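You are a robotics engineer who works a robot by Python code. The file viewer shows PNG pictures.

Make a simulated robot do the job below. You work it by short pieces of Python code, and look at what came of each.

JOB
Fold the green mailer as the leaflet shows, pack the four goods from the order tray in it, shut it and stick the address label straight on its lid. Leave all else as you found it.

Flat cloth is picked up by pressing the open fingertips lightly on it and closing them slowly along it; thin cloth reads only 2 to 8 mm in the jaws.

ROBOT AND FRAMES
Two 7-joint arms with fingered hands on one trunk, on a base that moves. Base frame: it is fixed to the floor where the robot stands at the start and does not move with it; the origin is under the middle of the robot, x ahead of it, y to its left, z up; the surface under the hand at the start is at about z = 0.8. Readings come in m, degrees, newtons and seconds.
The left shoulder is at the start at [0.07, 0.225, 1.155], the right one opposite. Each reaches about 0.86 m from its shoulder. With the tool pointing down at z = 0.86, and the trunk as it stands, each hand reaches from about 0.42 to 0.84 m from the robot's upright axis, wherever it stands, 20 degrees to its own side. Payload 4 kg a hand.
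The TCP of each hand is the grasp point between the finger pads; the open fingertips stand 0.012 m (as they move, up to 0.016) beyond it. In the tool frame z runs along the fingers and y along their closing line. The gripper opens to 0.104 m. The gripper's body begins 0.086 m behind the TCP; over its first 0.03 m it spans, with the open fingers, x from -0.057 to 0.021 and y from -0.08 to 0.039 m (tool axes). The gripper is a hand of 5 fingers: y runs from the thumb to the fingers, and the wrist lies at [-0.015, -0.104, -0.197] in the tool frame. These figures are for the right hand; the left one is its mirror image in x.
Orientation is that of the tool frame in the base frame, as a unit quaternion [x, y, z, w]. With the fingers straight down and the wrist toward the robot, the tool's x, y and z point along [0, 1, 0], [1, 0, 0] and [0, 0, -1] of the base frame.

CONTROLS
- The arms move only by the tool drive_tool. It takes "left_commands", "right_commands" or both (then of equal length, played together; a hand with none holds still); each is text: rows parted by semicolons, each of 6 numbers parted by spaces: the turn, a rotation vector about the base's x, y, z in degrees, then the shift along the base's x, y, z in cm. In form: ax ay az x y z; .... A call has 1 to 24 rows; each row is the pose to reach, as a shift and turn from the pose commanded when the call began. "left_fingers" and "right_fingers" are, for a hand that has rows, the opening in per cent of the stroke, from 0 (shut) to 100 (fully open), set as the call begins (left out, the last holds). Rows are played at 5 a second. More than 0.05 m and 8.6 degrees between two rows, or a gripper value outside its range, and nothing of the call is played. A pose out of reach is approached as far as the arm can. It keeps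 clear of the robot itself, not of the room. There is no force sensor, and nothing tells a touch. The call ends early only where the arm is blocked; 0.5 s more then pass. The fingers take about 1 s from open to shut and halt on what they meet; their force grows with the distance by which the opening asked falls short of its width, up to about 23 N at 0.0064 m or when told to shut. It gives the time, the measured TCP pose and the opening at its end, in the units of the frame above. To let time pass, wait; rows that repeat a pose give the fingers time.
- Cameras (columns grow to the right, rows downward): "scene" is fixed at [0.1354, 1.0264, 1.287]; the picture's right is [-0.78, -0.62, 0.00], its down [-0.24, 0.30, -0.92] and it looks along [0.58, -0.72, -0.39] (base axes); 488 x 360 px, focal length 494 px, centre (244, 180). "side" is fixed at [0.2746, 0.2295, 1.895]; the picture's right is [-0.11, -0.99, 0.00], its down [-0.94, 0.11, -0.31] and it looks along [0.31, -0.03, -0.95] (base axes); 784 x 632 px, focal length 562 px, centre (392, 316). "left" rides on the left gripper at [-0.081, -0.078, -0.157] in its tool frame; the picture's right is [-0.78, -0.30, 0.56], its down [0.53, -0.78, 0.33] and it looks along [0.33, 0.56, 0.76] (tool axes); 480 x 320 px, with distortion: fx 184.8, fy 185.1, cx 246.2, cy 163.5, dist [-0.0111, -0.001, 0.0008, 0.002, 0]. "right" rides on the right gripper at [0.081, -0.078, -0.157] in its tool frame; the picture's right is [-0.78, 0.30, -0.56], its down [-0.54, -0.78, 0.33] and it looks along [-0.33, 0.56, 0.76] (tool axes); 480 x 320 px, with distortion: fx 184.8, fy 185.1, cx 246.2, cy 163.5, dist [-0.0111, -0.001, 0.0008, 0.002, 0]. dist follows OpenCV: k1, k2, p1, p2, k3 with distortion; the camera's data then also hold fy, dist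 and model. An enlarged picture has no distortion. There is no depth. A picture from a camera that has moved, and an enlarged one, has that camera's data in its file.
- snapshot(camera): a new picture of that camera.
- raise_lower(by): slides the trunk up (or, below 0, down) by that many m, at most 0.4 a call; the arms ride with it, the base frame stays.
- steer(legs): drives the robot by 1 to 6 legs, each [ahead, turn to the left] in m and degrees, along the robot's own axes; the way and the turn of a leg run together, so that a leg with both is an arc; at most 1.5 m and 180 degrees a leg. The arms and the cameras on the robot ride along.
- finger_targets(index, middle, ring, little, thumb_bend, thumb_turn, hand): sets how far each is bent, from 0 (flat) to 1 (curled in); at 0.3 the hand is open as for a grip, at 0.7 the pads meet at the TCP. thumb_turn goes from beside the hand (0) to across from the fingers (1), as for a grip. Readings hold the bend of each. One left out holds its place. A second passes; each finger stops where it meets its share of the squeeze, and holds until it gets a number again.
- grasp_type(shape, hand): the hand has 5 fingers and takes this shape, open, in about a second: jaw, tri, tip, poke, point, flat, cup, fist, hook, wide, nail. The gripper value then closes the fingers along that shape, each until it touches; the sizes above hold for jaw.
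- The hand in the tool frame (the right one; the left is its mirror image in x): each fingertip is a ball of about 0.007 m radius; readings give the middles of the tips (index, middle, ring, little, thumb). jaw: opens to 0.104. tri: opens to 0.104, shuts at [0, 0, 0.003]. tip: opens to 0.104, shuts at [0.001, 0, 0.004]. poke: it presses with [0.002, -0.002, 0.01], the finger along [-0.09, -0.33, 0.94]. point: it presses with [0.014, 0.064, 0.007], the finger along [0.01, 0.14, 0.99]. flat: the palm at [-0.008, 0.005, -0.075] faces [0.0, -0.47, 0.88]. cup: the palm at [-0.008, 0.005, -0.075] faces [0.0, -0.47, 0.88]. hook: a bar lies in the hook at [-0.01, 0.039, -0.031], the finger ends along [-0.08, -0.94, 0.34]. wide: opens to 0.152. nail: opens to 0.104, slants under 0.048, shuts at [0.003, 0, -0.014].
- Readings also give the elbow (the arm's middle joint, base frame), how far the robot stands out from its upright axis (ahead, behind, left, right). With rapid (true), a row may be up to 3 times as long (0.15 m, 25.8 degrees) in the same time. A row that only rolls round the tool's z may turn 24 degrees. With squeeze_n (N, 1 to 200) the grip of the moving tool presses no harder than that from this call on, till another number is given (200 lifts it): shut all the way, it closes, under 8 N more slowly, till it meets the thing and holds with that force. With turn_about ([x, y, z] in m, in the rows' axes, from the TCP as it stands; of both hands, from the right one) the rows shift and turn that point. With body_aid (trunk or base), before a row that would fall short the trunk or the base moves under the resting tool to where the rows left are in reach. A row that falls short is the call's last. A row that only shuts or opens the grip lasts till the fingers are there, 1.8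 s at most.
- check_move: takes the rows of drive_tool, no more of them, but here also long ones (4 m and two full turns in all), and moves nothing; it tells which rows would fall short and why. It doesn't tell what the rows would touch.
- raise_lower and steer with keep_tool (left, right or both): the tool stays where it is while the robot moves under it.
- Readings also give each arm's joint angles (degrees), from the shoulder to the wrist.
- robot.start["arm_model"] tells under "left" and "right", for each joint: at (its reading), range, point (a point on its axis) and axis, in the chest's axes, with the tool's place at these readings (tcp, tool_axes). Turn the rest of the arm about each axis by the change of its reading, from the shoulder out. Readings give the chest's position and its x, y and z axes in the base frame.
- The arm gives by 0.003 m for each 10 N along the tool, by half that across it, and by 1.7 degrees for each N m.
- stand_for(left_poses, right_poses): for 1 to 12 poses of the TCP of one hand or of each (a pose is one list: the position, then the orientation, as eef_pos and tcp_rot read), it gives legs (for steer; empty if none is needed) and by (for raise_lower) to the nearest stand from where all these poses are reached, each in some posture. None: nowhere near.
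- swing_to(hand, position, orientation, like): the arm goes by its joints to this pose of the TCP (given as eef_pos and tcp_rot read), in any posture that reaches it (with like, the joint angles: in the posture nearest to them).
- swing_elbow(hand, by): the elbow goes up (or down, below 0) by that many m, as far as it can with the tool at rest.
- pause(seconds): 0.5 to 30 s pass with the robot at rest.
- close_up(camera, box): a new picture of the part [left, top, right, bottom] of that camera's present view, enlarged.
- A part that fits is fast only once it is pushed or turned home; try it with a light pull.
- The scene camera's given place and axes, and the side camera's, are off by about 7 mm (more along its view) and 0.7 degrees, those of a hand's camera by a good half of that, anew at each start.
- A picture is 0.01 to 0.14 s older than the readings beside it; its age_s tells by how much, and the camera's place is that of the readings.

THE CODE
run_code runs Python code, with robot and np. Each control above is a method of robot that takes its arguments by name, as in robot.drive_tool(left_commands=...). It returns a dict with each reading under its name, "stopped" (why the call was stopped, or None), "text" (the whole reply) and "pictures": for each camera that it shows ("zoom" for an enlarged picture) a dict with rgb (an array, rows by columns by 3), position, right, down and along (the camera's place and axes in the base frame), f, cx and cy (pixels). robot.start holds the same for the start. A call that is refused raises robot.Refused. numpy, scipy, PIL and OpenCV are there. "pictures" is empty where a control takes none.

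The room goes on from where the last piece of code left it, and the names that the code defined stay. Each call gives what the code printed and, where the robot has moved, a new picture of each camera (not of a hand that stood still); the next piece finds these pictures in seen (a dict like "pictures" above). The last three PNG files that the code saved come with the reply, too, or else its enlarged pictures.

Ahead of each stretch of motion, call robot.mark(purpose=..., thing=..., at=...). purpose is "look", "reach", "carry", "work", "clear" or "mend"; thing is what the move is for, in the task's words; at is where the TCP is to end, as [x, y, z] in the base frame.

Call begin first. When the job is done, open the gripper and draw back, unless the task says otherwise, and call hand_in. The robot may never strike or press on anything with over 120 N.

Request:
begin()

```text
The code runs in /workdir/runs/start0.
clock: 0.0
left_eef_pos: [0.5918, 0.2156, 1.011]
left_tcp_rot: [0.707, 0.708, 0.001, 0.0]
left_width: 0.1038
left_shape: jaw
left_bend: [0.3, 0.3, 0.3, 0.3, 0.3, 0.97]
left_fingertips: [[-0.0056, 0.0583, 0.0025], [0.011, 0.0582, 0.0042], [0.028, 0.0595, 0.001], [0.043, 0.0562, -0.0193], [-0.0002, -0.0589, 0.0013]]
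left_joint angles: [49.2, 19.0, -15.3, 105.4, 22.9, -111.1, 20.5]
left_elbow: [0.319, 0.3269, 0.9656]
right_eef_pos: [0.542, -0.2821, 1.0666]
right_tcp_rot: [0.707, 0.707, 0.0, 0.001]
right_width: 0.1034
right_shape: jaw
right_bend: [0.3, 0.3, 0.3, 0.3, 0.3, 0.97]
right_fingertips: [[0.0066, 0.0572, 0.0032], [-0.0109, 0.0596, 0.0036], [-0.028, 0.0594, -0.0001], [-0.0433, 0.0574, -0.0196], [0.0, -0.0591, 0.0025]]
right_joint angles: [71.3, 57.2, -45.4, 112.5, -116.9, 94.6, -137.2]
right_elbow: [0.2561, -0.496, 1.1073]
trunk travel left (down, up): [-0.65, 0.29]
robot x, y, heading: [0.0019, -0.0011, -0.0]
stands out: [0.667, 0.27, 0.396, 0.575]
chest position: [-0.0, 0.0003, 1.1547]
chest axes: [[1.0, 0.0, -0.0002], [0.0, 1.0, 0.0001], [0.0002, -0.0001, 1.0]]
at 0 s; pictures: scene, right, left, side
```

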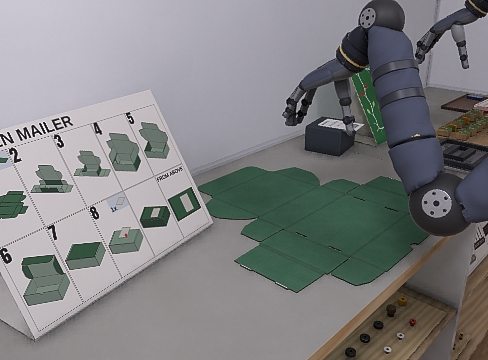

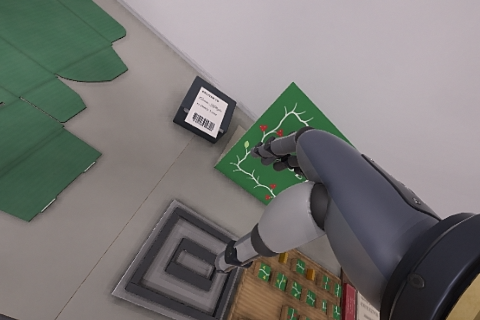

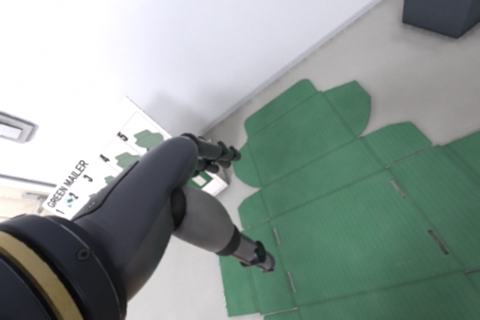

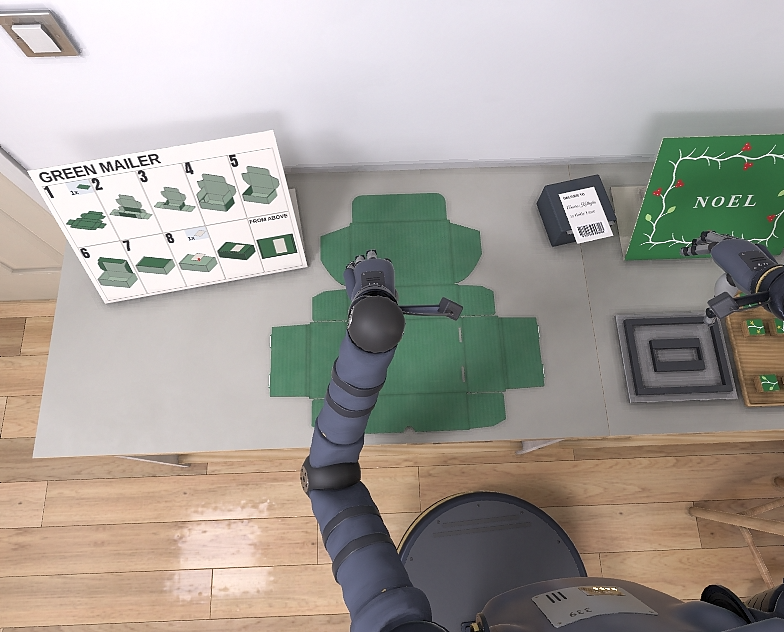

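```python
from PIL import Image
import os
def save(p,name):
    Image.fromarray(np.asarray(p['rgb']).astype(np.uint8)).save(name)
r=robot.close_up(camera='side',box=[20,120,320,310])
print(r['text']); z=r['pictures']['zoom']; print(z['rgb'].shape, z.keys())
save(z,'a.png')
r=robot.close_up(camera='scene',box=[0,80,220,340]); save(r['pictures']['zoom'],'b.png')
print(robot.start.keys())
print(robot.start['arm_model'])
```

```text
2.61 times; it has an f, cx and cy of its own
(632, 784, 3) dict_keys(['position', 'right', 'down', 'along', 'f', 'cx', 'cy', 'age_s', 'rgb'])
dict_keys(['stopped', 'text', 'clock', 'left_eef_pos', 'left_tcp_rot', 'left_width', 'left_shape', 'left_bend', 'left_fingertips', 'left_joint angles', 'left_elbow', 'right_eef_pos', 'right_tcp_rot', 'right_width', 'right_shape', 'right_bend', 'right_fingertips', 'right_joint angles', 'right_elbow', 'trunk travel left (down, up)', 'robot x, y, heading', 'stands out', 'chest position', 'chest axes', 'pictures', 'arm_model'])
{'left': {'at': [49.2, 19.03, -15.31, 105.36, 22.92, -111.1, 20.53], 'range': [[-66.0, 170.0], [-23.0, 147.0], [-147.0, 147.0], [2.0, 144.0], [-164.0, 164.0], [-115.0, 115.0], [-172.0, 172.0]], 'point': [[0.0698, 0.1551, 0.0001], [0.0698, 0.2251, 0.0001], [0.1406, 0.2574, -0.0611], [0.3199, 0.3277, -0.1902], [0.3851, 0.3002, -0.1179], [0.4865, 0.2313, 0.0536], [0.5196, 0.2313, 0.0097]], 'axis': [[0.0, -1.0, 0.0001], [0.6533, 0.0, 0.7571], [-0.7157, -0.3261, 0.6176], [0.0656, -0.9118, -0.4054], [-0.4809, 0.3271, -0.8135], [-0.2801, -0.9365, -0.211], [-0.602, 0.0001, 0.7985]], 'slides': [False, False, False, False, False, False, False], 'tcp': [0.5909, 0.2162, -0.1436], 'tool_axes': [[0.0001, 1.0, -0.0001], [1.0, -0.0001, 0.0002], [0.0002, -0.0001, -1.0]]}, 'right': {'at': [71.32, 57.2,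 -45.42, 112.47, -116.9, 94.56, -137.19], 'range': [[-66.0, 170.0], [-23.0, 147.0], [-147.0, 147.0], [2.0, 144.0], [-164.0, 164.0], [-115.0, 115.0], [-172.0, 172.0]], 'point': [[0.0698, -0.1549, 0.0001], [0.0698, -0.2249, 0.0001], [0.1206, -0.3081, -0.0171], [0.255, -0.4946, -0.0476], [0.3237, -0.44, 0.0027], [0.4366, -0.2971, 0.1089], [0.4697, -0.2971, 0.065]], 'axis': [[0.0, -1.0, 0.0001], [-0.3201, -0.0001, -0.9474], [0.5132, -0.8406, -0.1734], [-0.331, -0.3802, 0.8637], [0.5357, 0.6778, 0.5037], [-0.543, 0.7333, -0.4092], [0.602, 0.0003, -0.7985]], 'slides': [False, False, False, False, False, False, False], 'tcp': [0.5411, -0.282, -0.0883], 'tool_axes': [[-0.0006, 1.0, -0.0001], [1.0, 0.0006, 0.0003], [0.0003, -0.0001, -1.0]]}}
at 0 s; pictures: a.png, b.png
```

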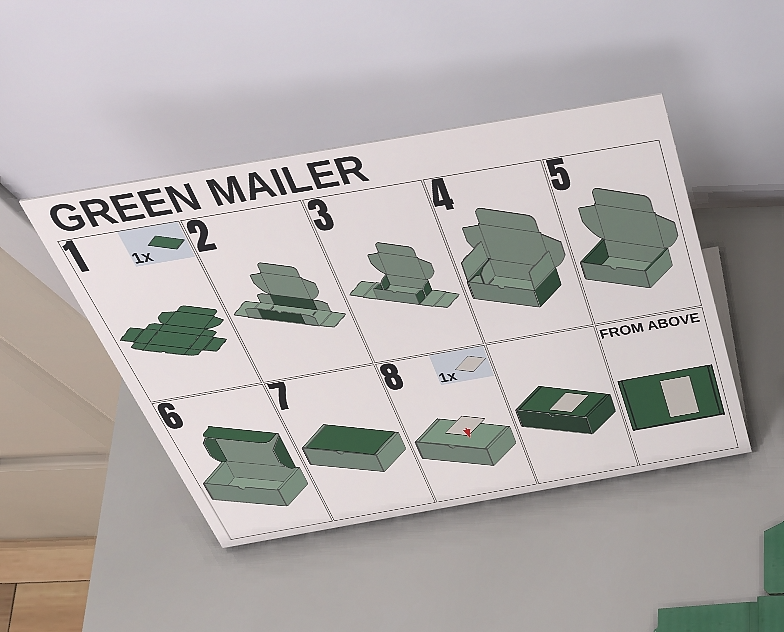

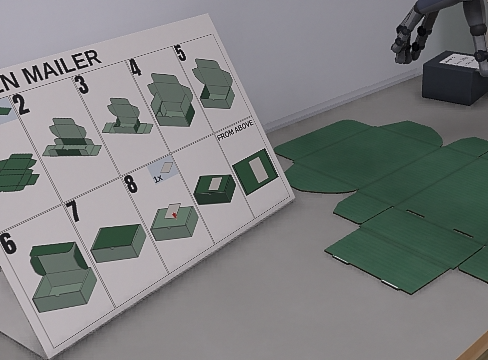

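```python
def zoom(cam,box,name=None):
    r=robot.close_up(camera=cam,box=box); z=r['pictures']['zoom']
    if name: save(z,name)
    return z
zoom('side',[95,165,205,250],'a.png')
zoom('side',[180,150,300,240],'b.png')
zoom('side',[80,220,200,305],'c.png')
```

```text
at 0 s; pictures: a.png, b.png, c.png
```

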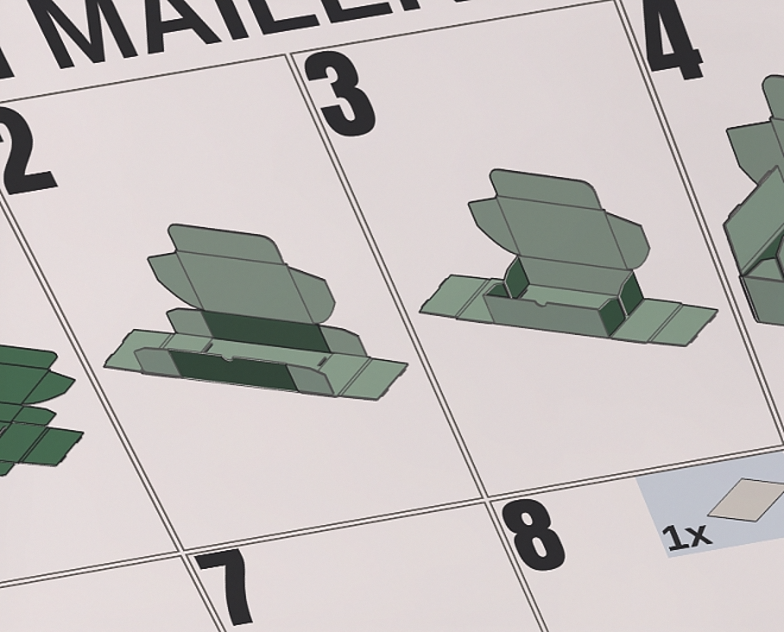

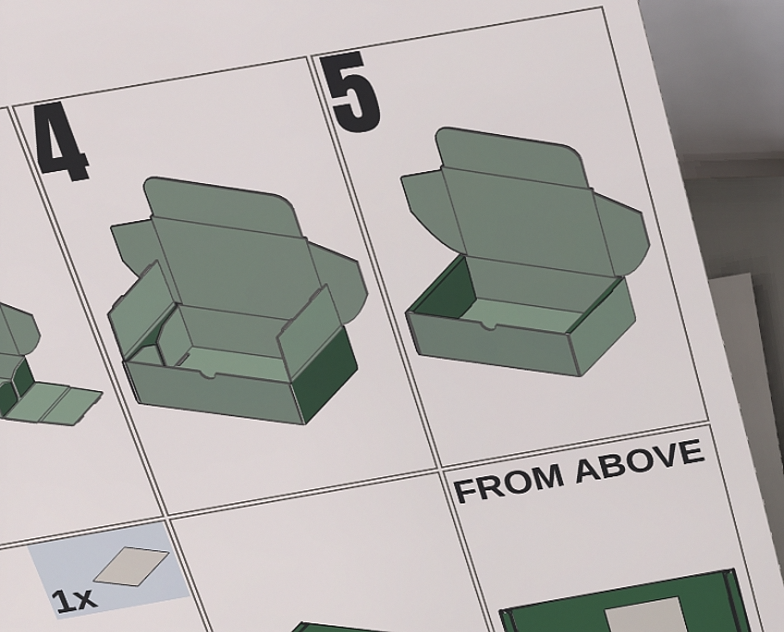

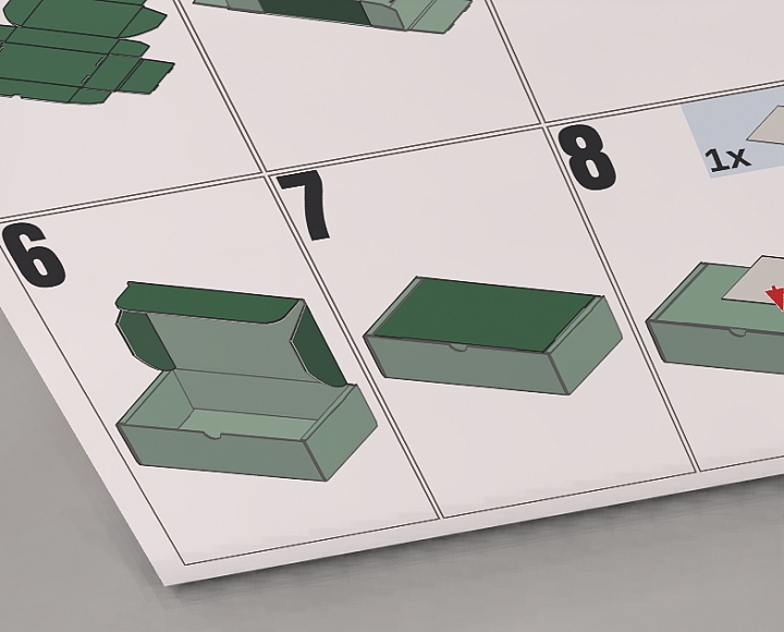

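```python
zoom('side',[170,205,310,295],'a.png')
zoom('side',[250,180,570,440],'b.png')
zoom('side',[520,130,784,420],'c.png')
```

```text
at 0 s; pictures: a.png, b.png, c.png
```

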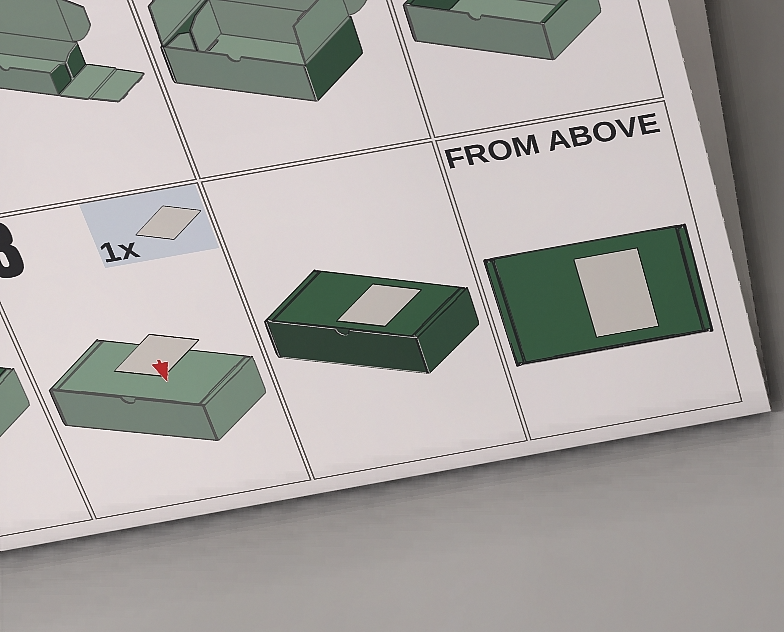

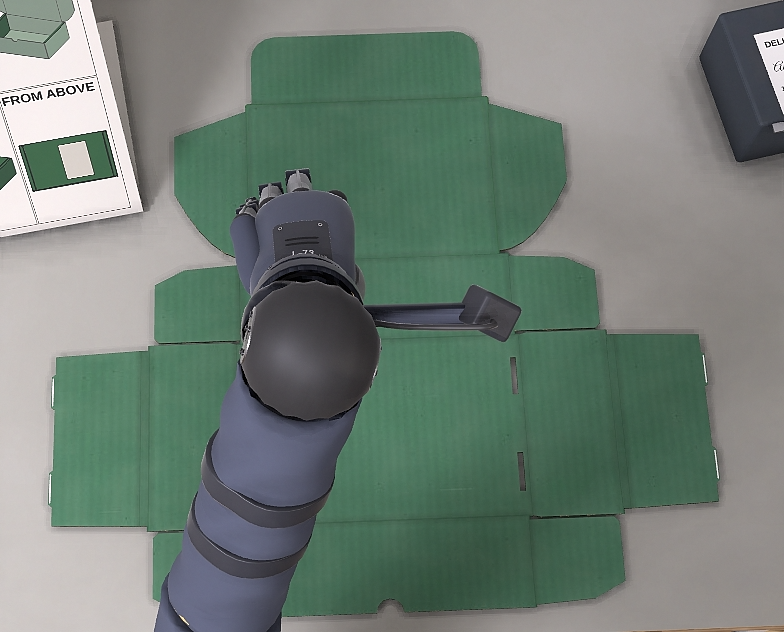

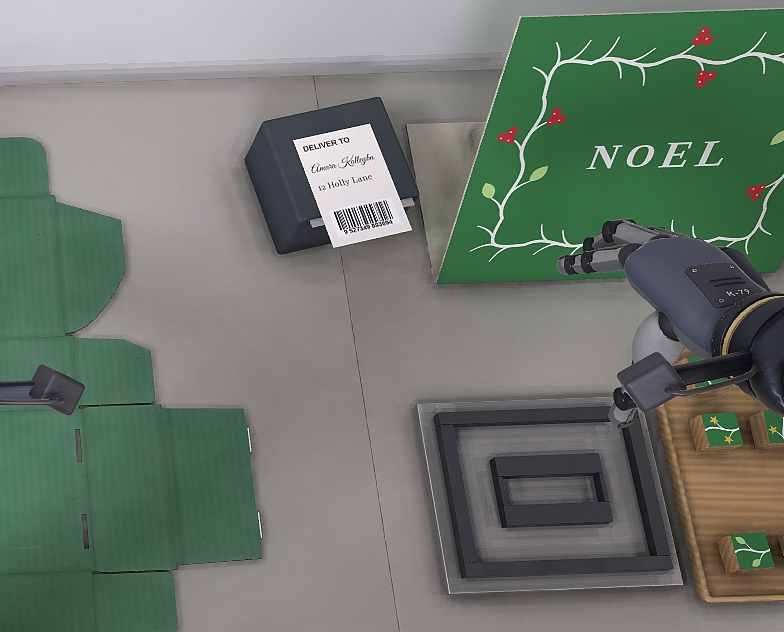

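```python
zoom('scene',[330,0,488,180],'a.png')
zoom('scene',[290,220,488,360],'b.png')
zoom('right',[180,180,420,320],'c.png')
for k,v in robot.start['pictures'].items():
    print(k,{a:b for a,b in v.items() if a!='rgb'})
```

```text
scene {'position': array([0.1354, 1.0264, 1.287 ]), 'right': array([-0.7818, -0.6236,  0.    ]), 'down': array([-0.2409,  0.3021, -0.9223]), 'along': array([ 0.5751, -0.7211, -0.3864]), 'f': 494.5, 'cx': 244.0, 'cy': 180.0, 'age_s': 0.095}
right {'position': array([ 0.464 , -0.2006,  1.2237]), 'right': array([ 0.2966, -0.775 ,  0.5579]), 'down': array([-0.7765, -0.5358, -0.3316]), 'along': array([ 0.5559, -0.3349, -0.7608]), 'f': 184.8, 'cx': 246.2, 'cy': 163.5, 'fy': 185.1, 'dist': array([-0.0111, -0.001 ,  0.0008,  0.002 ,  0.    ]), 'model': 'radial', 'age_s': 0.109}
left {'position': array([0.5126, 0.1346, 1.1674]), 'right': array([-0.2963, -0.7762, -0.5564]), 'down': array([-0.7764,  0.5351, -0.3329]), 'along': array([ 0.5562,  0.3335, -0.7612]), 'f': 184.8, 'cx': 246.2, 'cy': 163.5, 'fy': 185.1, 'dist': array([-0.0111, -0.001 ,  0.0008,  0.002 ,  0.    ]), 'model': 'radial', 'age_s': 0.095}
side {'position': array([0.2746, 0.2295, 1.895 ]), 'right': array([-0.1109, -0.9938,  0.    ]), 'down': array([-0.945 ,  0.1054, -0.3095]), 'along': array([ 0.3076, -0.0343, -0.9509]), 'f': 562.3, 'cx': 392.0, 'cy': 316.0, 'age_s': 0.09}
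at 0 s; pictures: a.png, b.png, c.png
```

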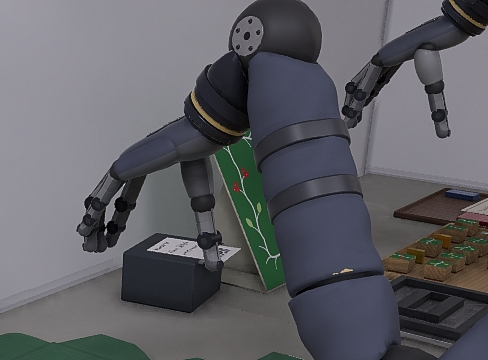

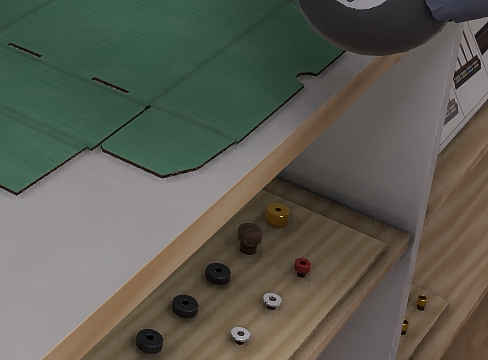

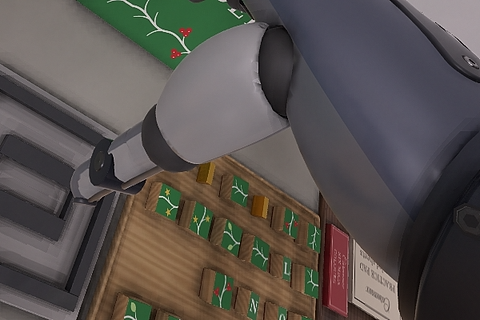

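```python
zoom('scene',[428,75,488,150],'a.png')
zoom('right',[320,250,420,320],'b.png')
zoom('scene',[410,220,488,330],'c.png')
```

```text
at 0 s; pictures: a.png, b.png, c.png
```

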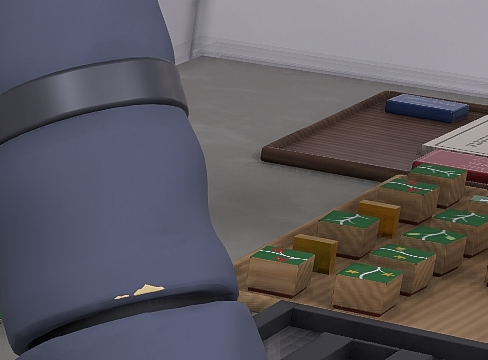

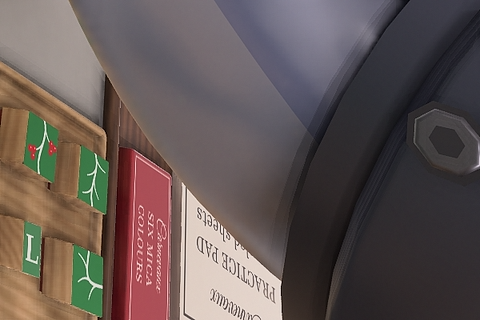

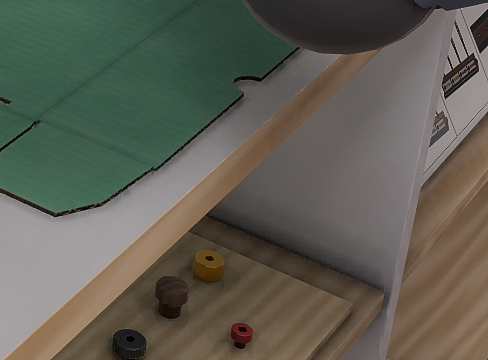

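```python
import cv2
np.set_printoptions(precision=4,suppress=True,linewidth=160)
def ray(p,u,v):
    if 'dist' in p and p.get('dist') is not None:
        K=np.array([[p['f'],0,p['cx']],[0,p.get('fy',p['f']),p['cy']],[0,0,1]])
        x,y=cv2.undistortPoints(np.array([[[u,v]]],float),K,np.array(p['dist']))[0,0]
    else:
        x=(u-p['cx'])/p['f']; y=(v-p['cy'])/p['f']
    d=x*np.array(p['right'])+y*np.array(p['down'])+np.array(p['along'])
    return np.array(p['position'],float),d/np.linalg.norm(d)
def onz(p,u,v,z=0.8):
    o,d=ray(p,u,v); return o+d*(z-o[2])/d[2]
def proj(p,X):
    X=np.atleast_2d(np.array(X,float))-np.array(p['position'])
    c=np.stack([X@np.array(p['right']),X@np.array(p['down']),X@np.array(p['along'])],1)
    x=c[:,0]/c[:,2]; y=c[:,1]/c[:,2]
    if p.get('dist') is not None:
        k1,k2,p1,p2,k3=p['dist']; r2=x*x+y*y; s=1+k1*r2+k2*r2*r2+k3*r2**3
        x,y=x*s+2*p1*x*y+p2*(r2+2*x*x), y*s+p1*(r2+2*y*y)+2*p2*x*y
    return np.stack([p['cx']+p['f']*x,p['cy']+p.get('fy',p['f'])*y],1)
def tri(*obs):
    A=np.zeros((3,3));b=np.zeros(3);L=[]
    for p,u,v in obs:
        o,d=ray(p,u,v);M=np.eye(3)-np.outer(d,d);A+=M;b+=M@o;L.append((M,o))
    X=np.linalg.solve(A,b)
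    return X,[round(float(np.linalg.norm(M@(X-o))),4) for M,o in L]
def ortho(p,x0,x1,y0,y1,z=0.8,res=0.0005,grid=0.02):
    xs=np.arange(x1,x0,-res); ys=np.arange(y1,y0,-res)
    X,Y=np.meshgrid(xs,ys,indexing='ij')
    uv=proj(p,np.stack([X.ravel(),Y.ravel(),np.full(X.size,z)],1)).astype(np.float32)
    im=cv2.remap(np.asarray(p['rgb']).astype(np.uint8),uv[:,0].reshape(X.shape),uv[:,1].reshape(X.shape),cv2.INTER_CUBIC)
    im=np.ascontiguousarray(im)
    if grid:
        for x in np.arange(np.ceil(x0/grid)*grid,x1,grid):
            r=int(round((x1-x)/res)); cv2.line(im,(0,r),(8,r),(255,0,0),1); cv2.putText(im,'%.2f'%x,(10,r+4),0,0.35,(255,0,0),1)
        for y in np.arange(np.ceil(y0/grid)*grid,y1,grid):
            c=int(round((y1-y)/res)); cv2.line(im,(c,0),(c,8),(255,0,0),1); cv2.putText(im,'%.2f'%y,(c-14,20),0,0.35,(255,0,0),1)
    return im
S0=robot.start['pictures']
zs0=zoom('side',[250,180,570,440])
zc0=zoom('scene',[180,140,440,310],'b.png')
im=ortho(zs0,0.36,0.96,-0.16,0.46,0.8,0.0006,0.04); Image.fromarray(im).save('a.png')
zl0=zoom('left',[200,60,480,320],'c.png')
```

```text
at 0 s; pictures: b.png, a.png, c.png
```

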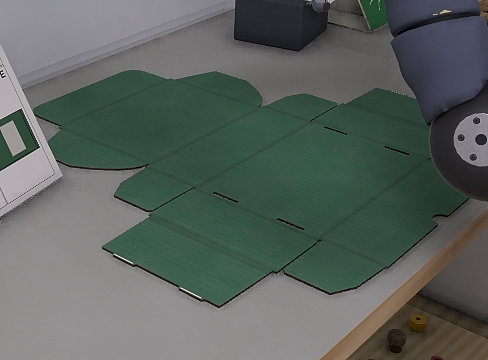

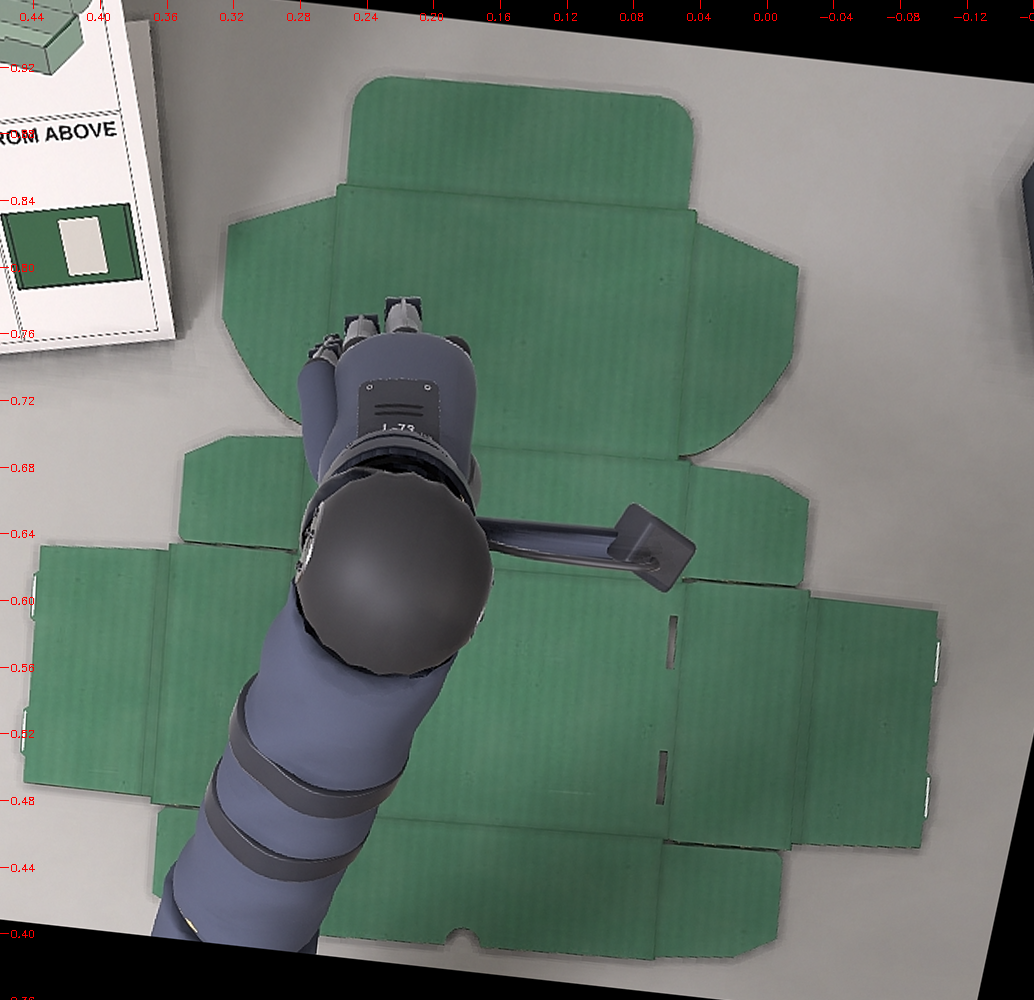

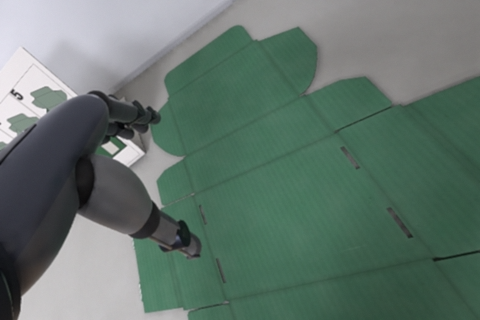

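```python
zoom('scene',[228,235,308,295],'a.png')
zoom('scene',[310,240,400,300],'b.png')
zoom('scene',[275,70,365,140],'c.png')
```

```text
at 0 s; pictures: a.png, b.png, c.png
```

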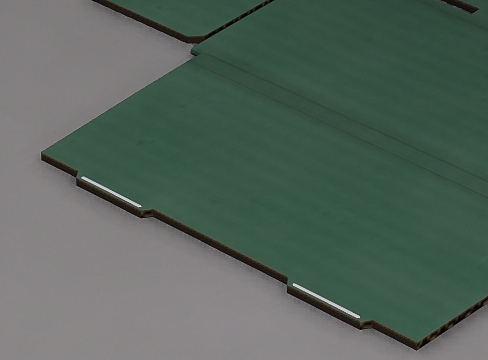

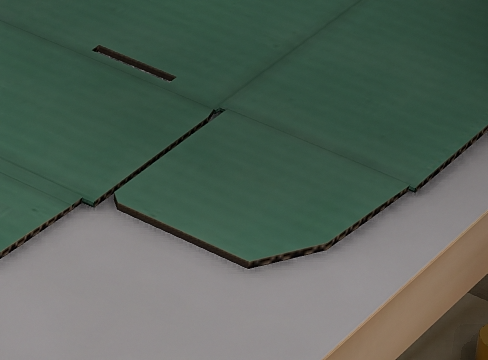

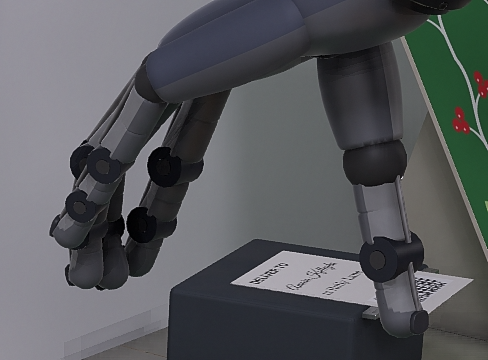

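```python
zoom('scene',[190,160,290,235],'a.png')
zoom('right',[160,65,250,150],'b.png')
zoom('right',[0,110,130,230],'c.png')
```

```text
at 0 s; pictures: a.png, b.png, c.png
```

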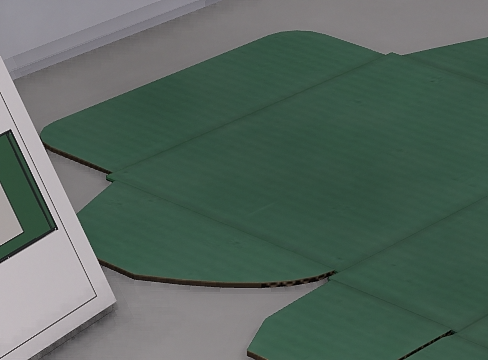

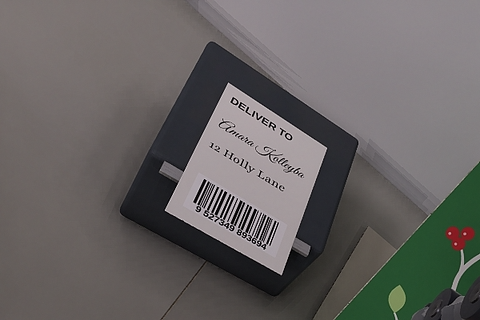

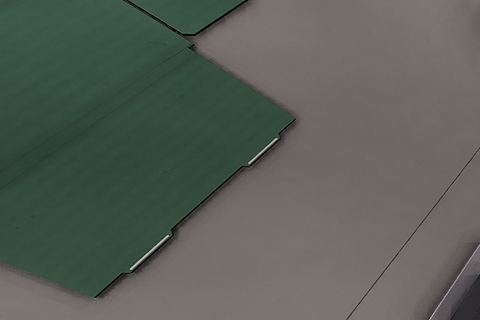

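```python
def mosaic(cam,base,x0,x1,y0,y1,z,res,tile):
    xs=np.arange(x1,x0,-res); ys=np.arange(y1,y0,-res)
    X,Y=np.meshgrid(xs,ys,indexing='ij')
    P=np.stack([X.ravel(),Y.ravel(),np.full(X.size,z)],1)
    uv=proj(base,P); H,W=base['rgb'].shape[:2]
    out=np.zeros((X.size,3),np.uint8)
    tw,th=tile
    u0,v0=np.maximum(uv.min(0),0); u1,v1=np.minimum(uv.max(0),[W,H])
    for a in np.arange(u0,u1,tw-6):
        for b in np.arange(v0,v1,th-6):
            a2=min(a,W-tw); b2=min(b,H-th)
            m=(uv[:,0]>=a2+1)&(uv[:,0]<a2+tw-1)&(uv[:,1]>=b2+1)&(uv[:,1]<b2+th-1)
            if not m.any(): continue
            zz=zoom(cam,[int(a2),int(b2),int(a2+tw),int(b2+th)])
            q=proj(zz,P).astype(np.float32)
            im=cv2.remap(np.asarray(zz['rgb']).astype(np.uint8),q[:,0].reshape(X.shape)-0.5,q[:,1].reshape(X.shape)-0.5,cv2.INTER_LINEAR).reshape(-1,3)
            out[m]=im[m]
    return out.reshape(X.shape+(3,))
M_side=mosaic('side',S0['side'],0.36,0.94,-0.13,0.47,0.803,0.0004,(160,129))
M_scene=mosaic('scene',S0['scene'],0.36,0.94,-0.13,0.47,0.803,0.0004,(100,74))
Image.fromarray(M_side).save('a.png'); Image.fromarray(M_scene).save('b.png')
M_left=mosaic('left',S0['left'],0.36,0.94,-0.13,0.47,0.803,0.0004,(120,80))
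Image.fromarray(M_left).save('c.png')
print(M_side.shape)
```

```text
(1450, 1500, 3)
at 0 s; pictures: a.png, b.png, c.png
```

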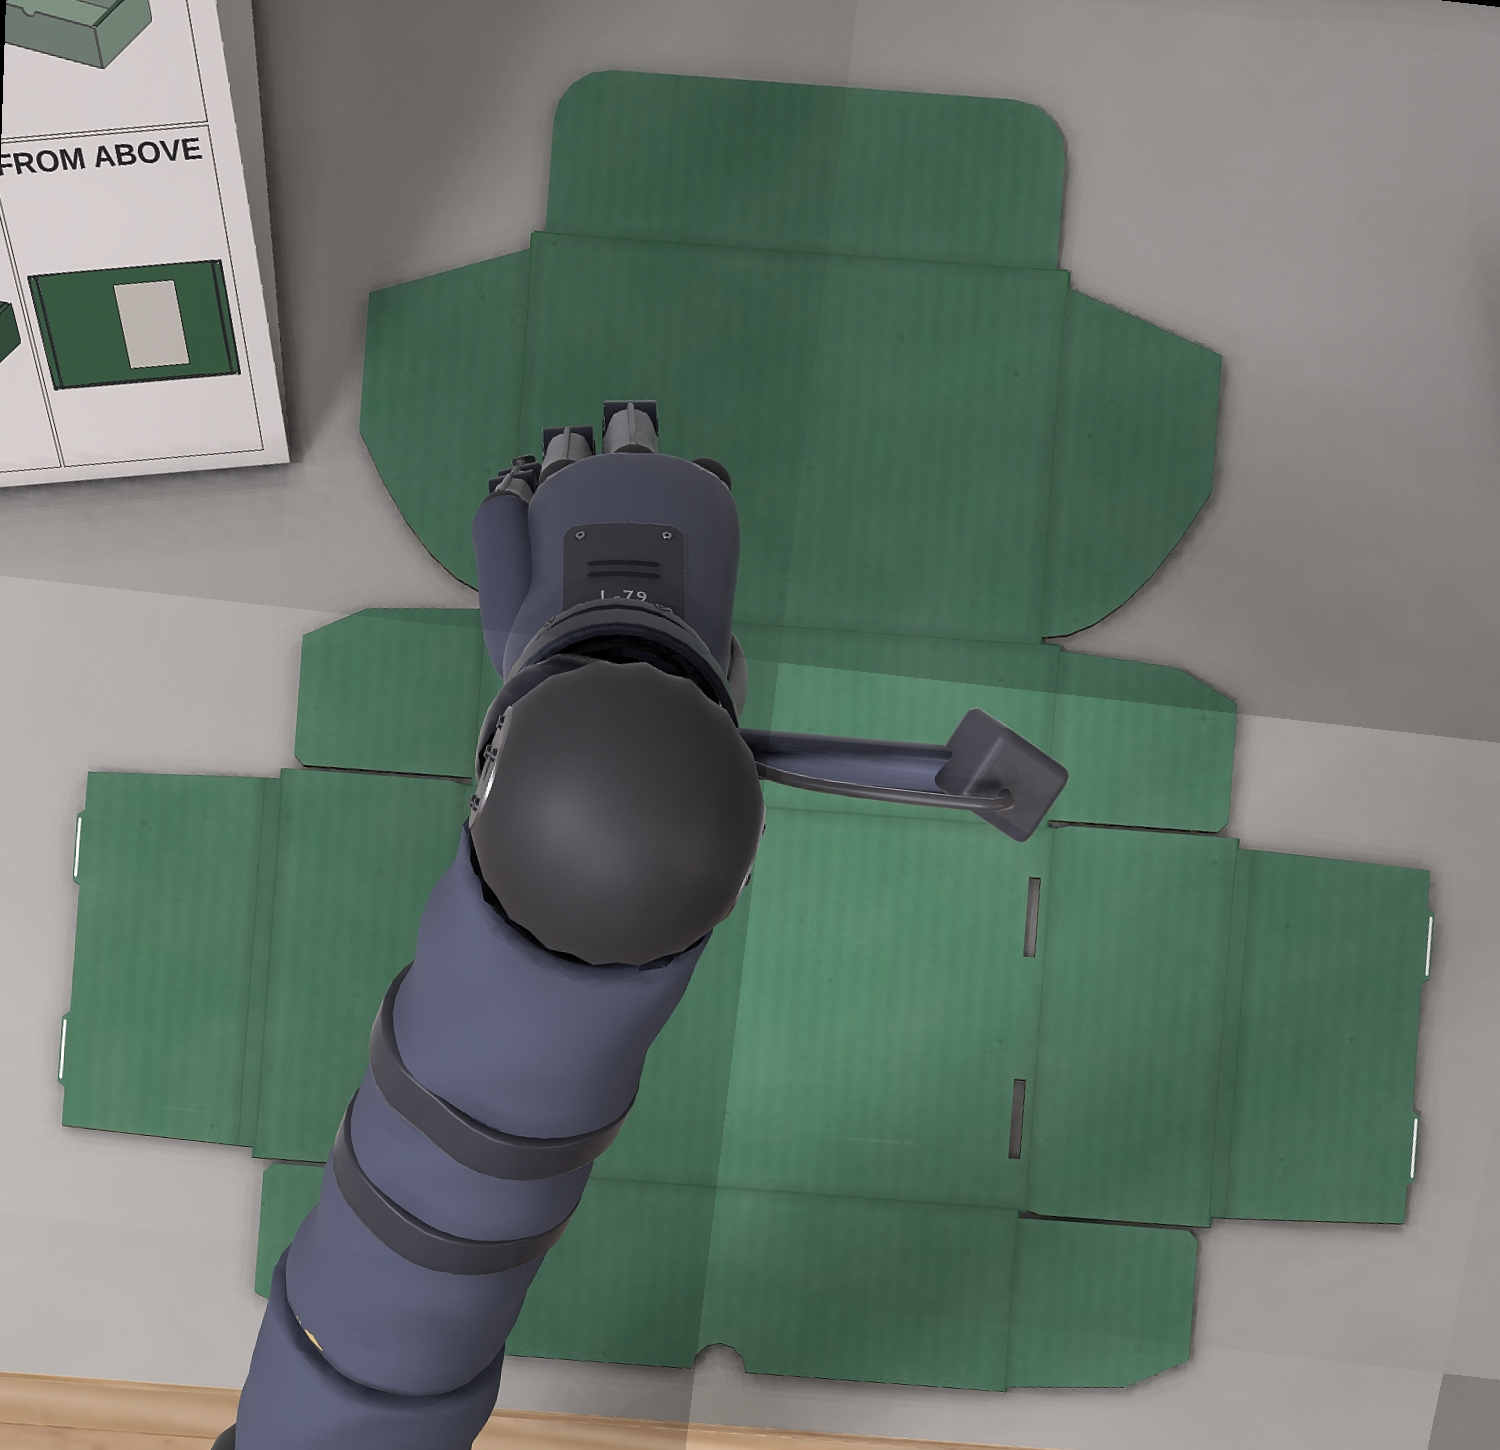

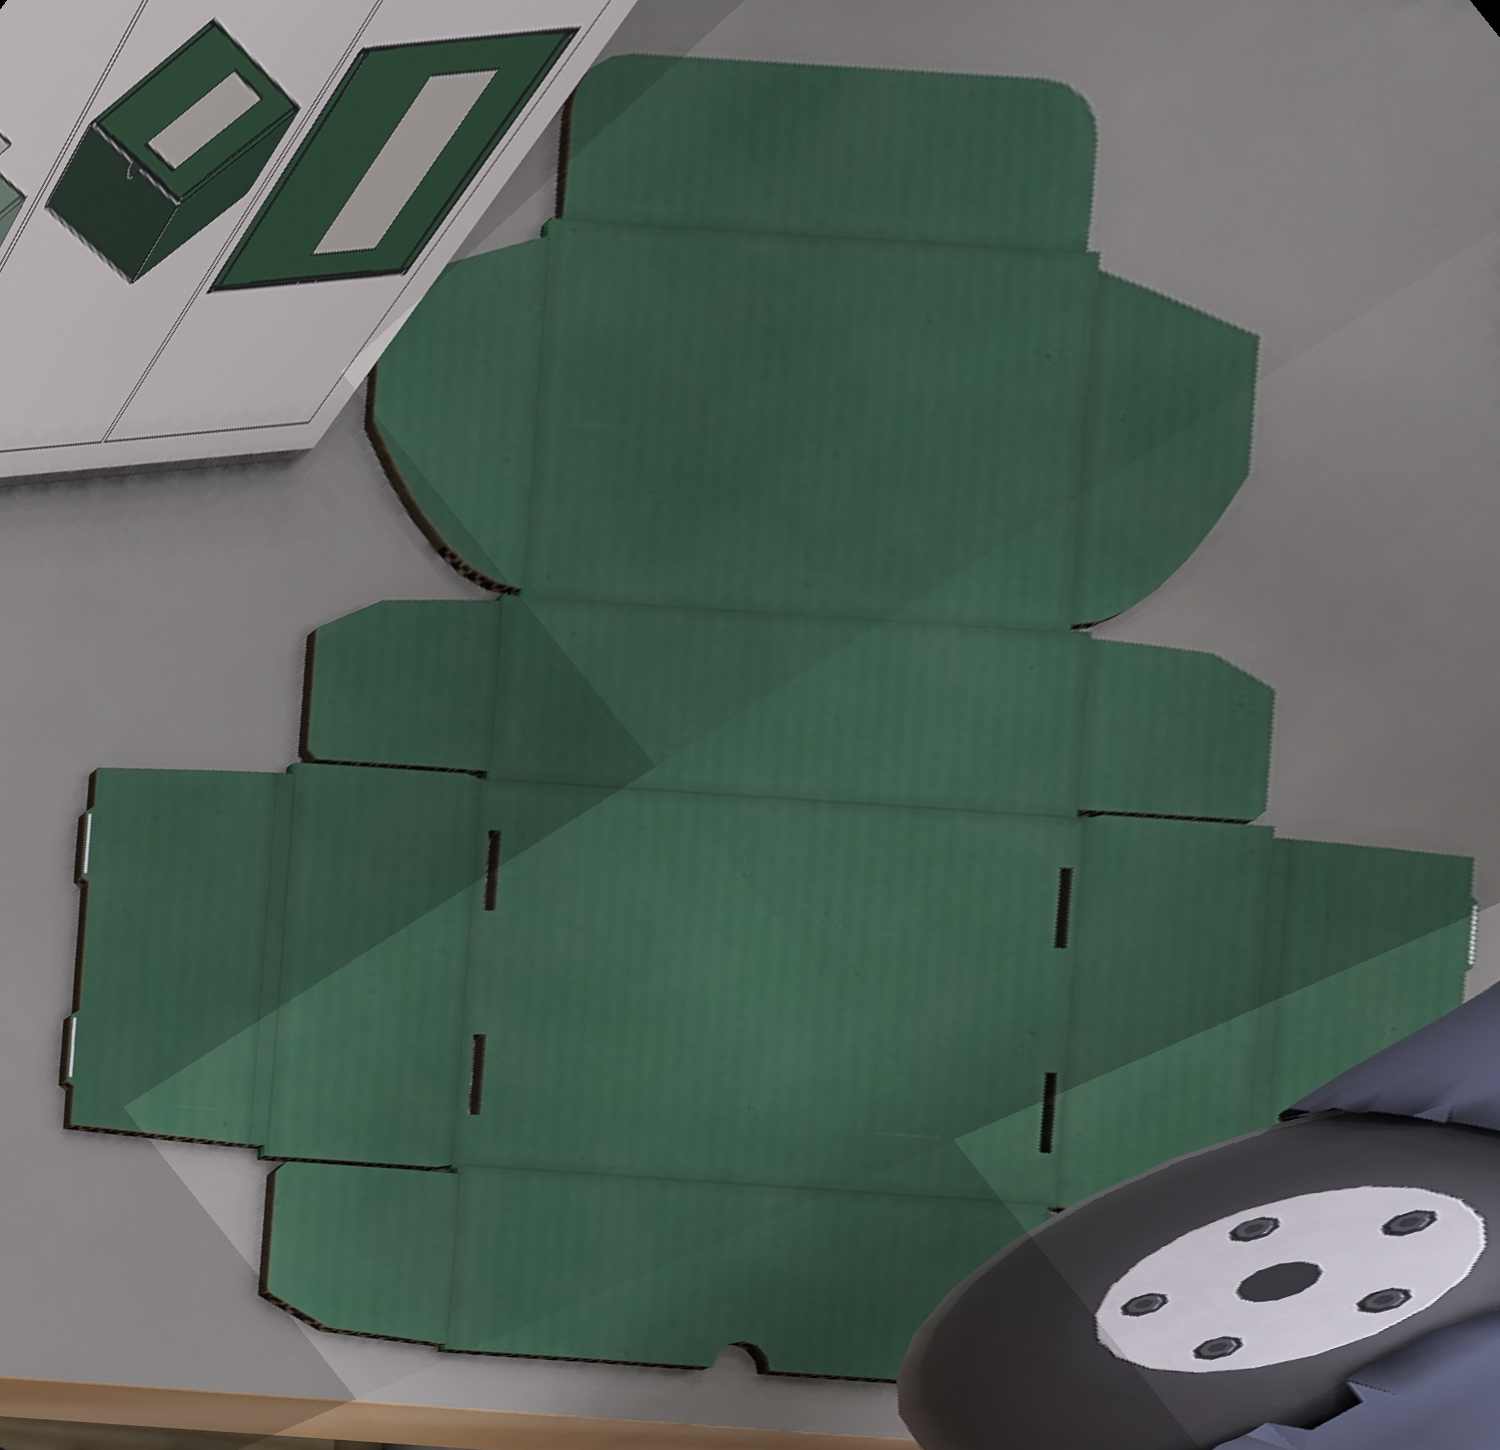

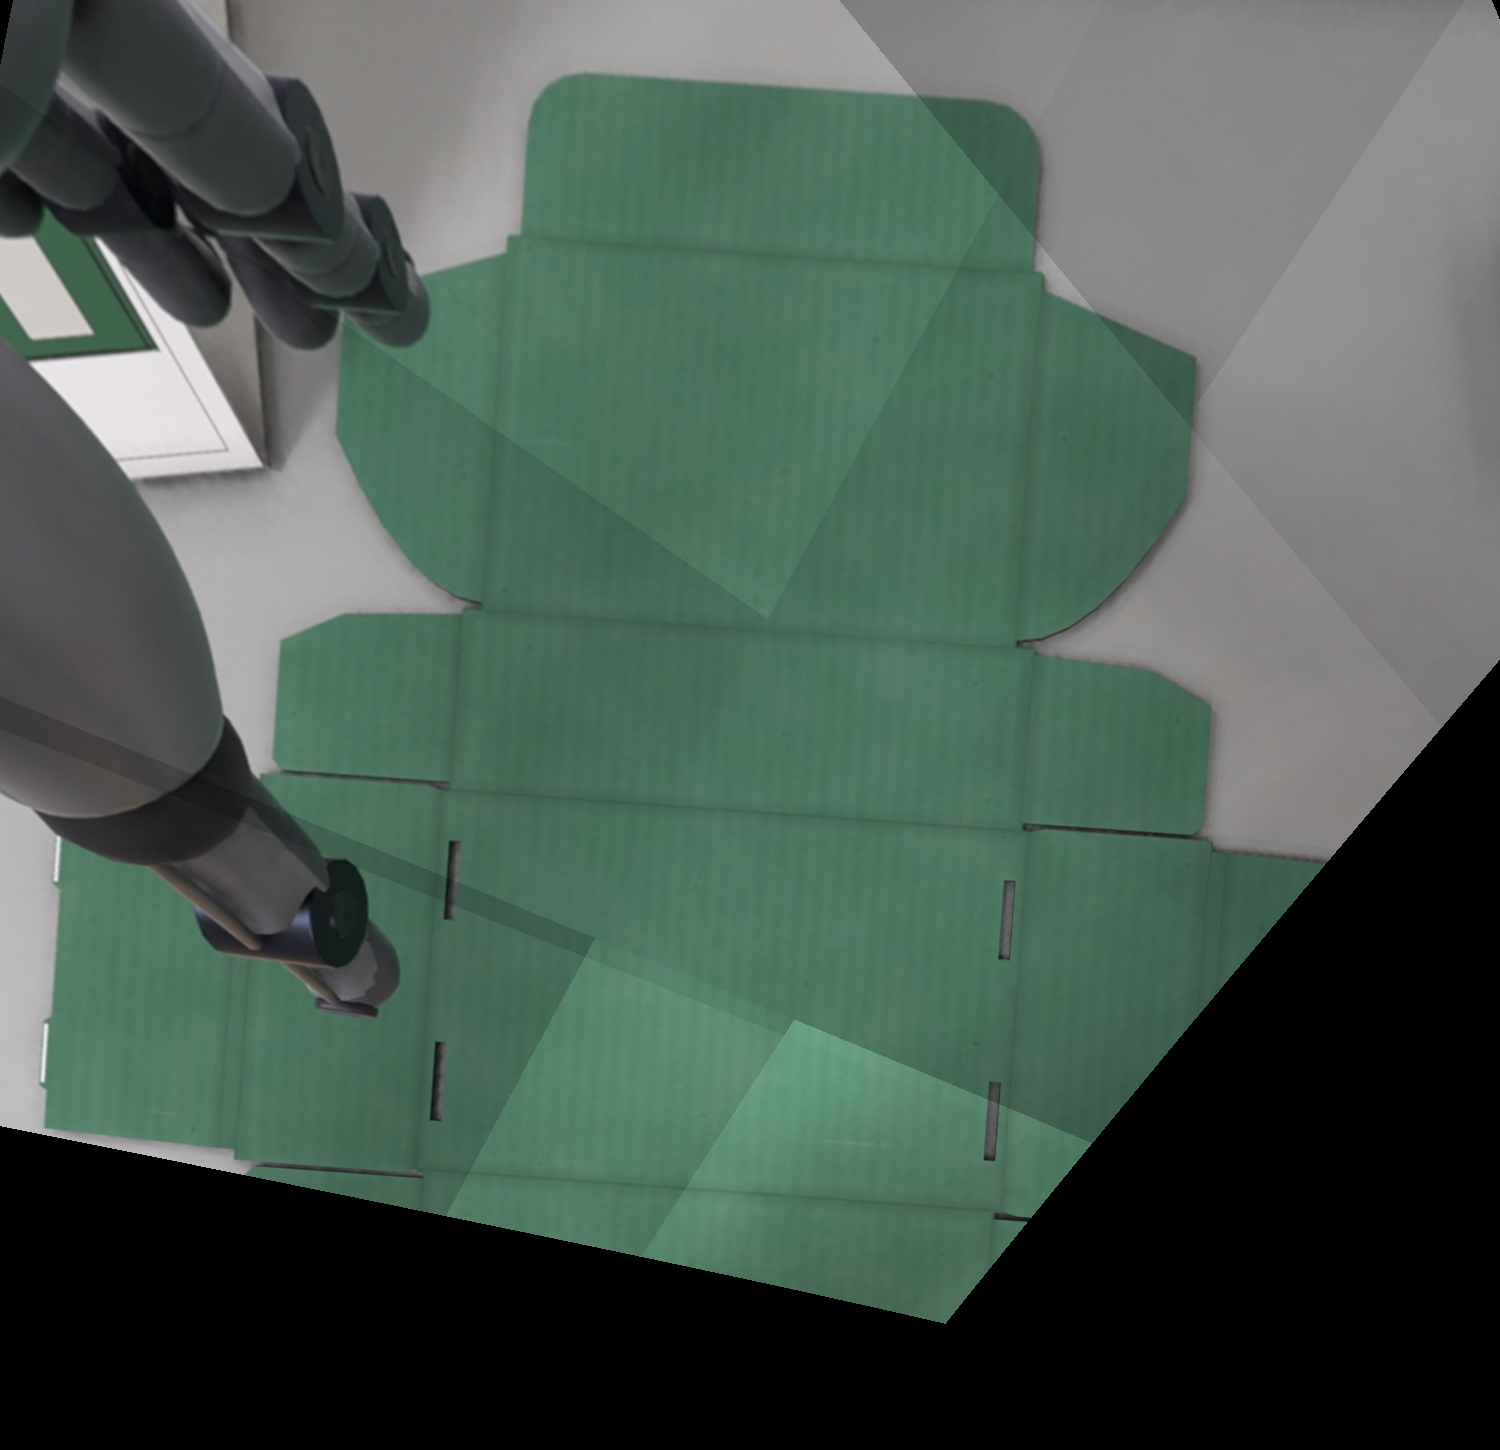

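```python
from scipy.spatial.transform import Rotation as Rot
def tipsW(st,h):
    R=Rot.from_quat(st[h+'_tcp_rot']).as_matrix(); return np.array(st[h+'_eef_pos'])+np.array(st[h+'_fingertips'])@R.T
st0=robot.start
def marks(z,P,scale=1):
    im=np.ascontiguousarray(np.asarray(z['rgb']).astype(np.uint8)).copy()
    for q in proj(z,P):
        if np.all(np.abs(q)<1e4): cv2.drawMarker(im,(int(round(q[0])),int(round(q[1]))),(255,0,0),cv2.MARKER_CROSS,7,1)
    return im
TL=tipsW(st0,'left'); TR=tipsW(st0,'right'); TT=np.vstack([TL,TR])
z1=zoom('scene',[270,85,360,145]); z2=zoom('scene',[405,25,485,85])
z3=zoom('left',[225,230,295,285]); z4=zoom('right',[200,230,270,285]); z5=zoom('left',[190,130,260,185]); z6=zoom('right',[240,125,310,180])
z7=zoom('side',[660,215,790,330])
Image.fromarray(np.hstack([marks(z1,TT),marks(z2,TT)])).save('a.png')
Image.fromarray(np.vstack([np.hstack([marks(z3,TT),marks(z4,TT)]),np.hstack([marks(z5,TT),marks(z6,TT)])])).save('b.png')
Image.fromarray(marks(z7,TT)).save('c.png')
for z in (z1,z2,z3,z4,z5,z6,z7): print(z['f'],z['cx'],z['cy'],z['along'])
```

```text
Traceback (most recent call last):
  File "code10", line 14, in <module>
    z7=zoom('side',[660,215,790,330])
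  File "code2", line 3, in zoom
    r=robot.close_up(camera=cam,box=box); z=r['pictures']['zoom']
Refused: 790 is not a number from 0 to 784
at 0 s; pictures: 062_zoom.png, 063_zoom.png, 064_zoom.png
```

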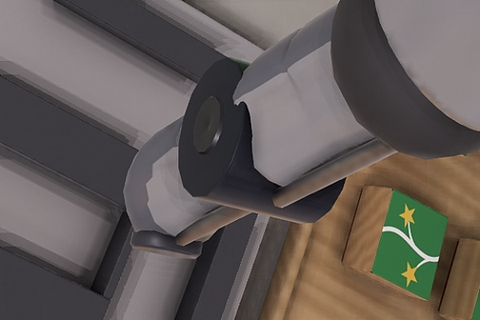

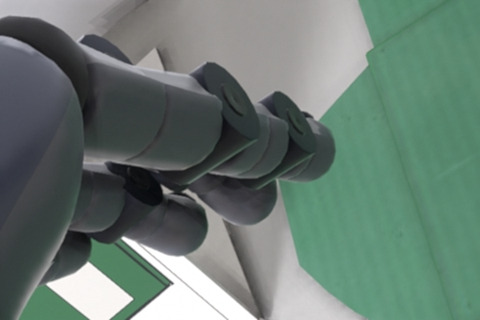

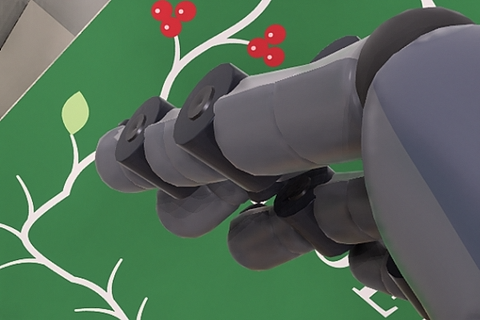

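```python
z7=zoom('side',[654,215,784,320])
Image.fromarray(np.hstack([marks(z1,TT),marks(z2,TT)])).save('a.png')
Image.fromarray(np.vstack([np.hstack([marks(z3,TT),marks(z4,TT)]),np.hstack([marks(z5,TT),marks(z6,TT)])])).save('b.png')
Image.fromarray(marks(z7,TT)).save('c.png')
for z in (z1,z2,z3,z4,z5,z6,z7): print(z['f'],z['cx'],z['cy'],z['along'])
```

```text
2681.5 -141.0 532.4 [ 0.5751 -0.7211 -0.3864]
2967.2 -962.0 930.0 [ 0.5751 -0.7211 -0.3864]
1066.4 161.0 -383.2 [ 0.5562  0.3335 -0.7612]
1064.7 305.9 -382.6 [ 0.5559 -0.3349 -0.7608]
1073.1 363.6 194.9 [ 0.5562  0.3335 -0.7612]
1074.8 72.6 224.0 [ 0.5559 -0.3349 -0.7608]
3384.3 -1575.5 607.9 [ 0.3076 -0.0343 -0.9509]
at 0 s; pictures: a.png, b.png, c.png
```

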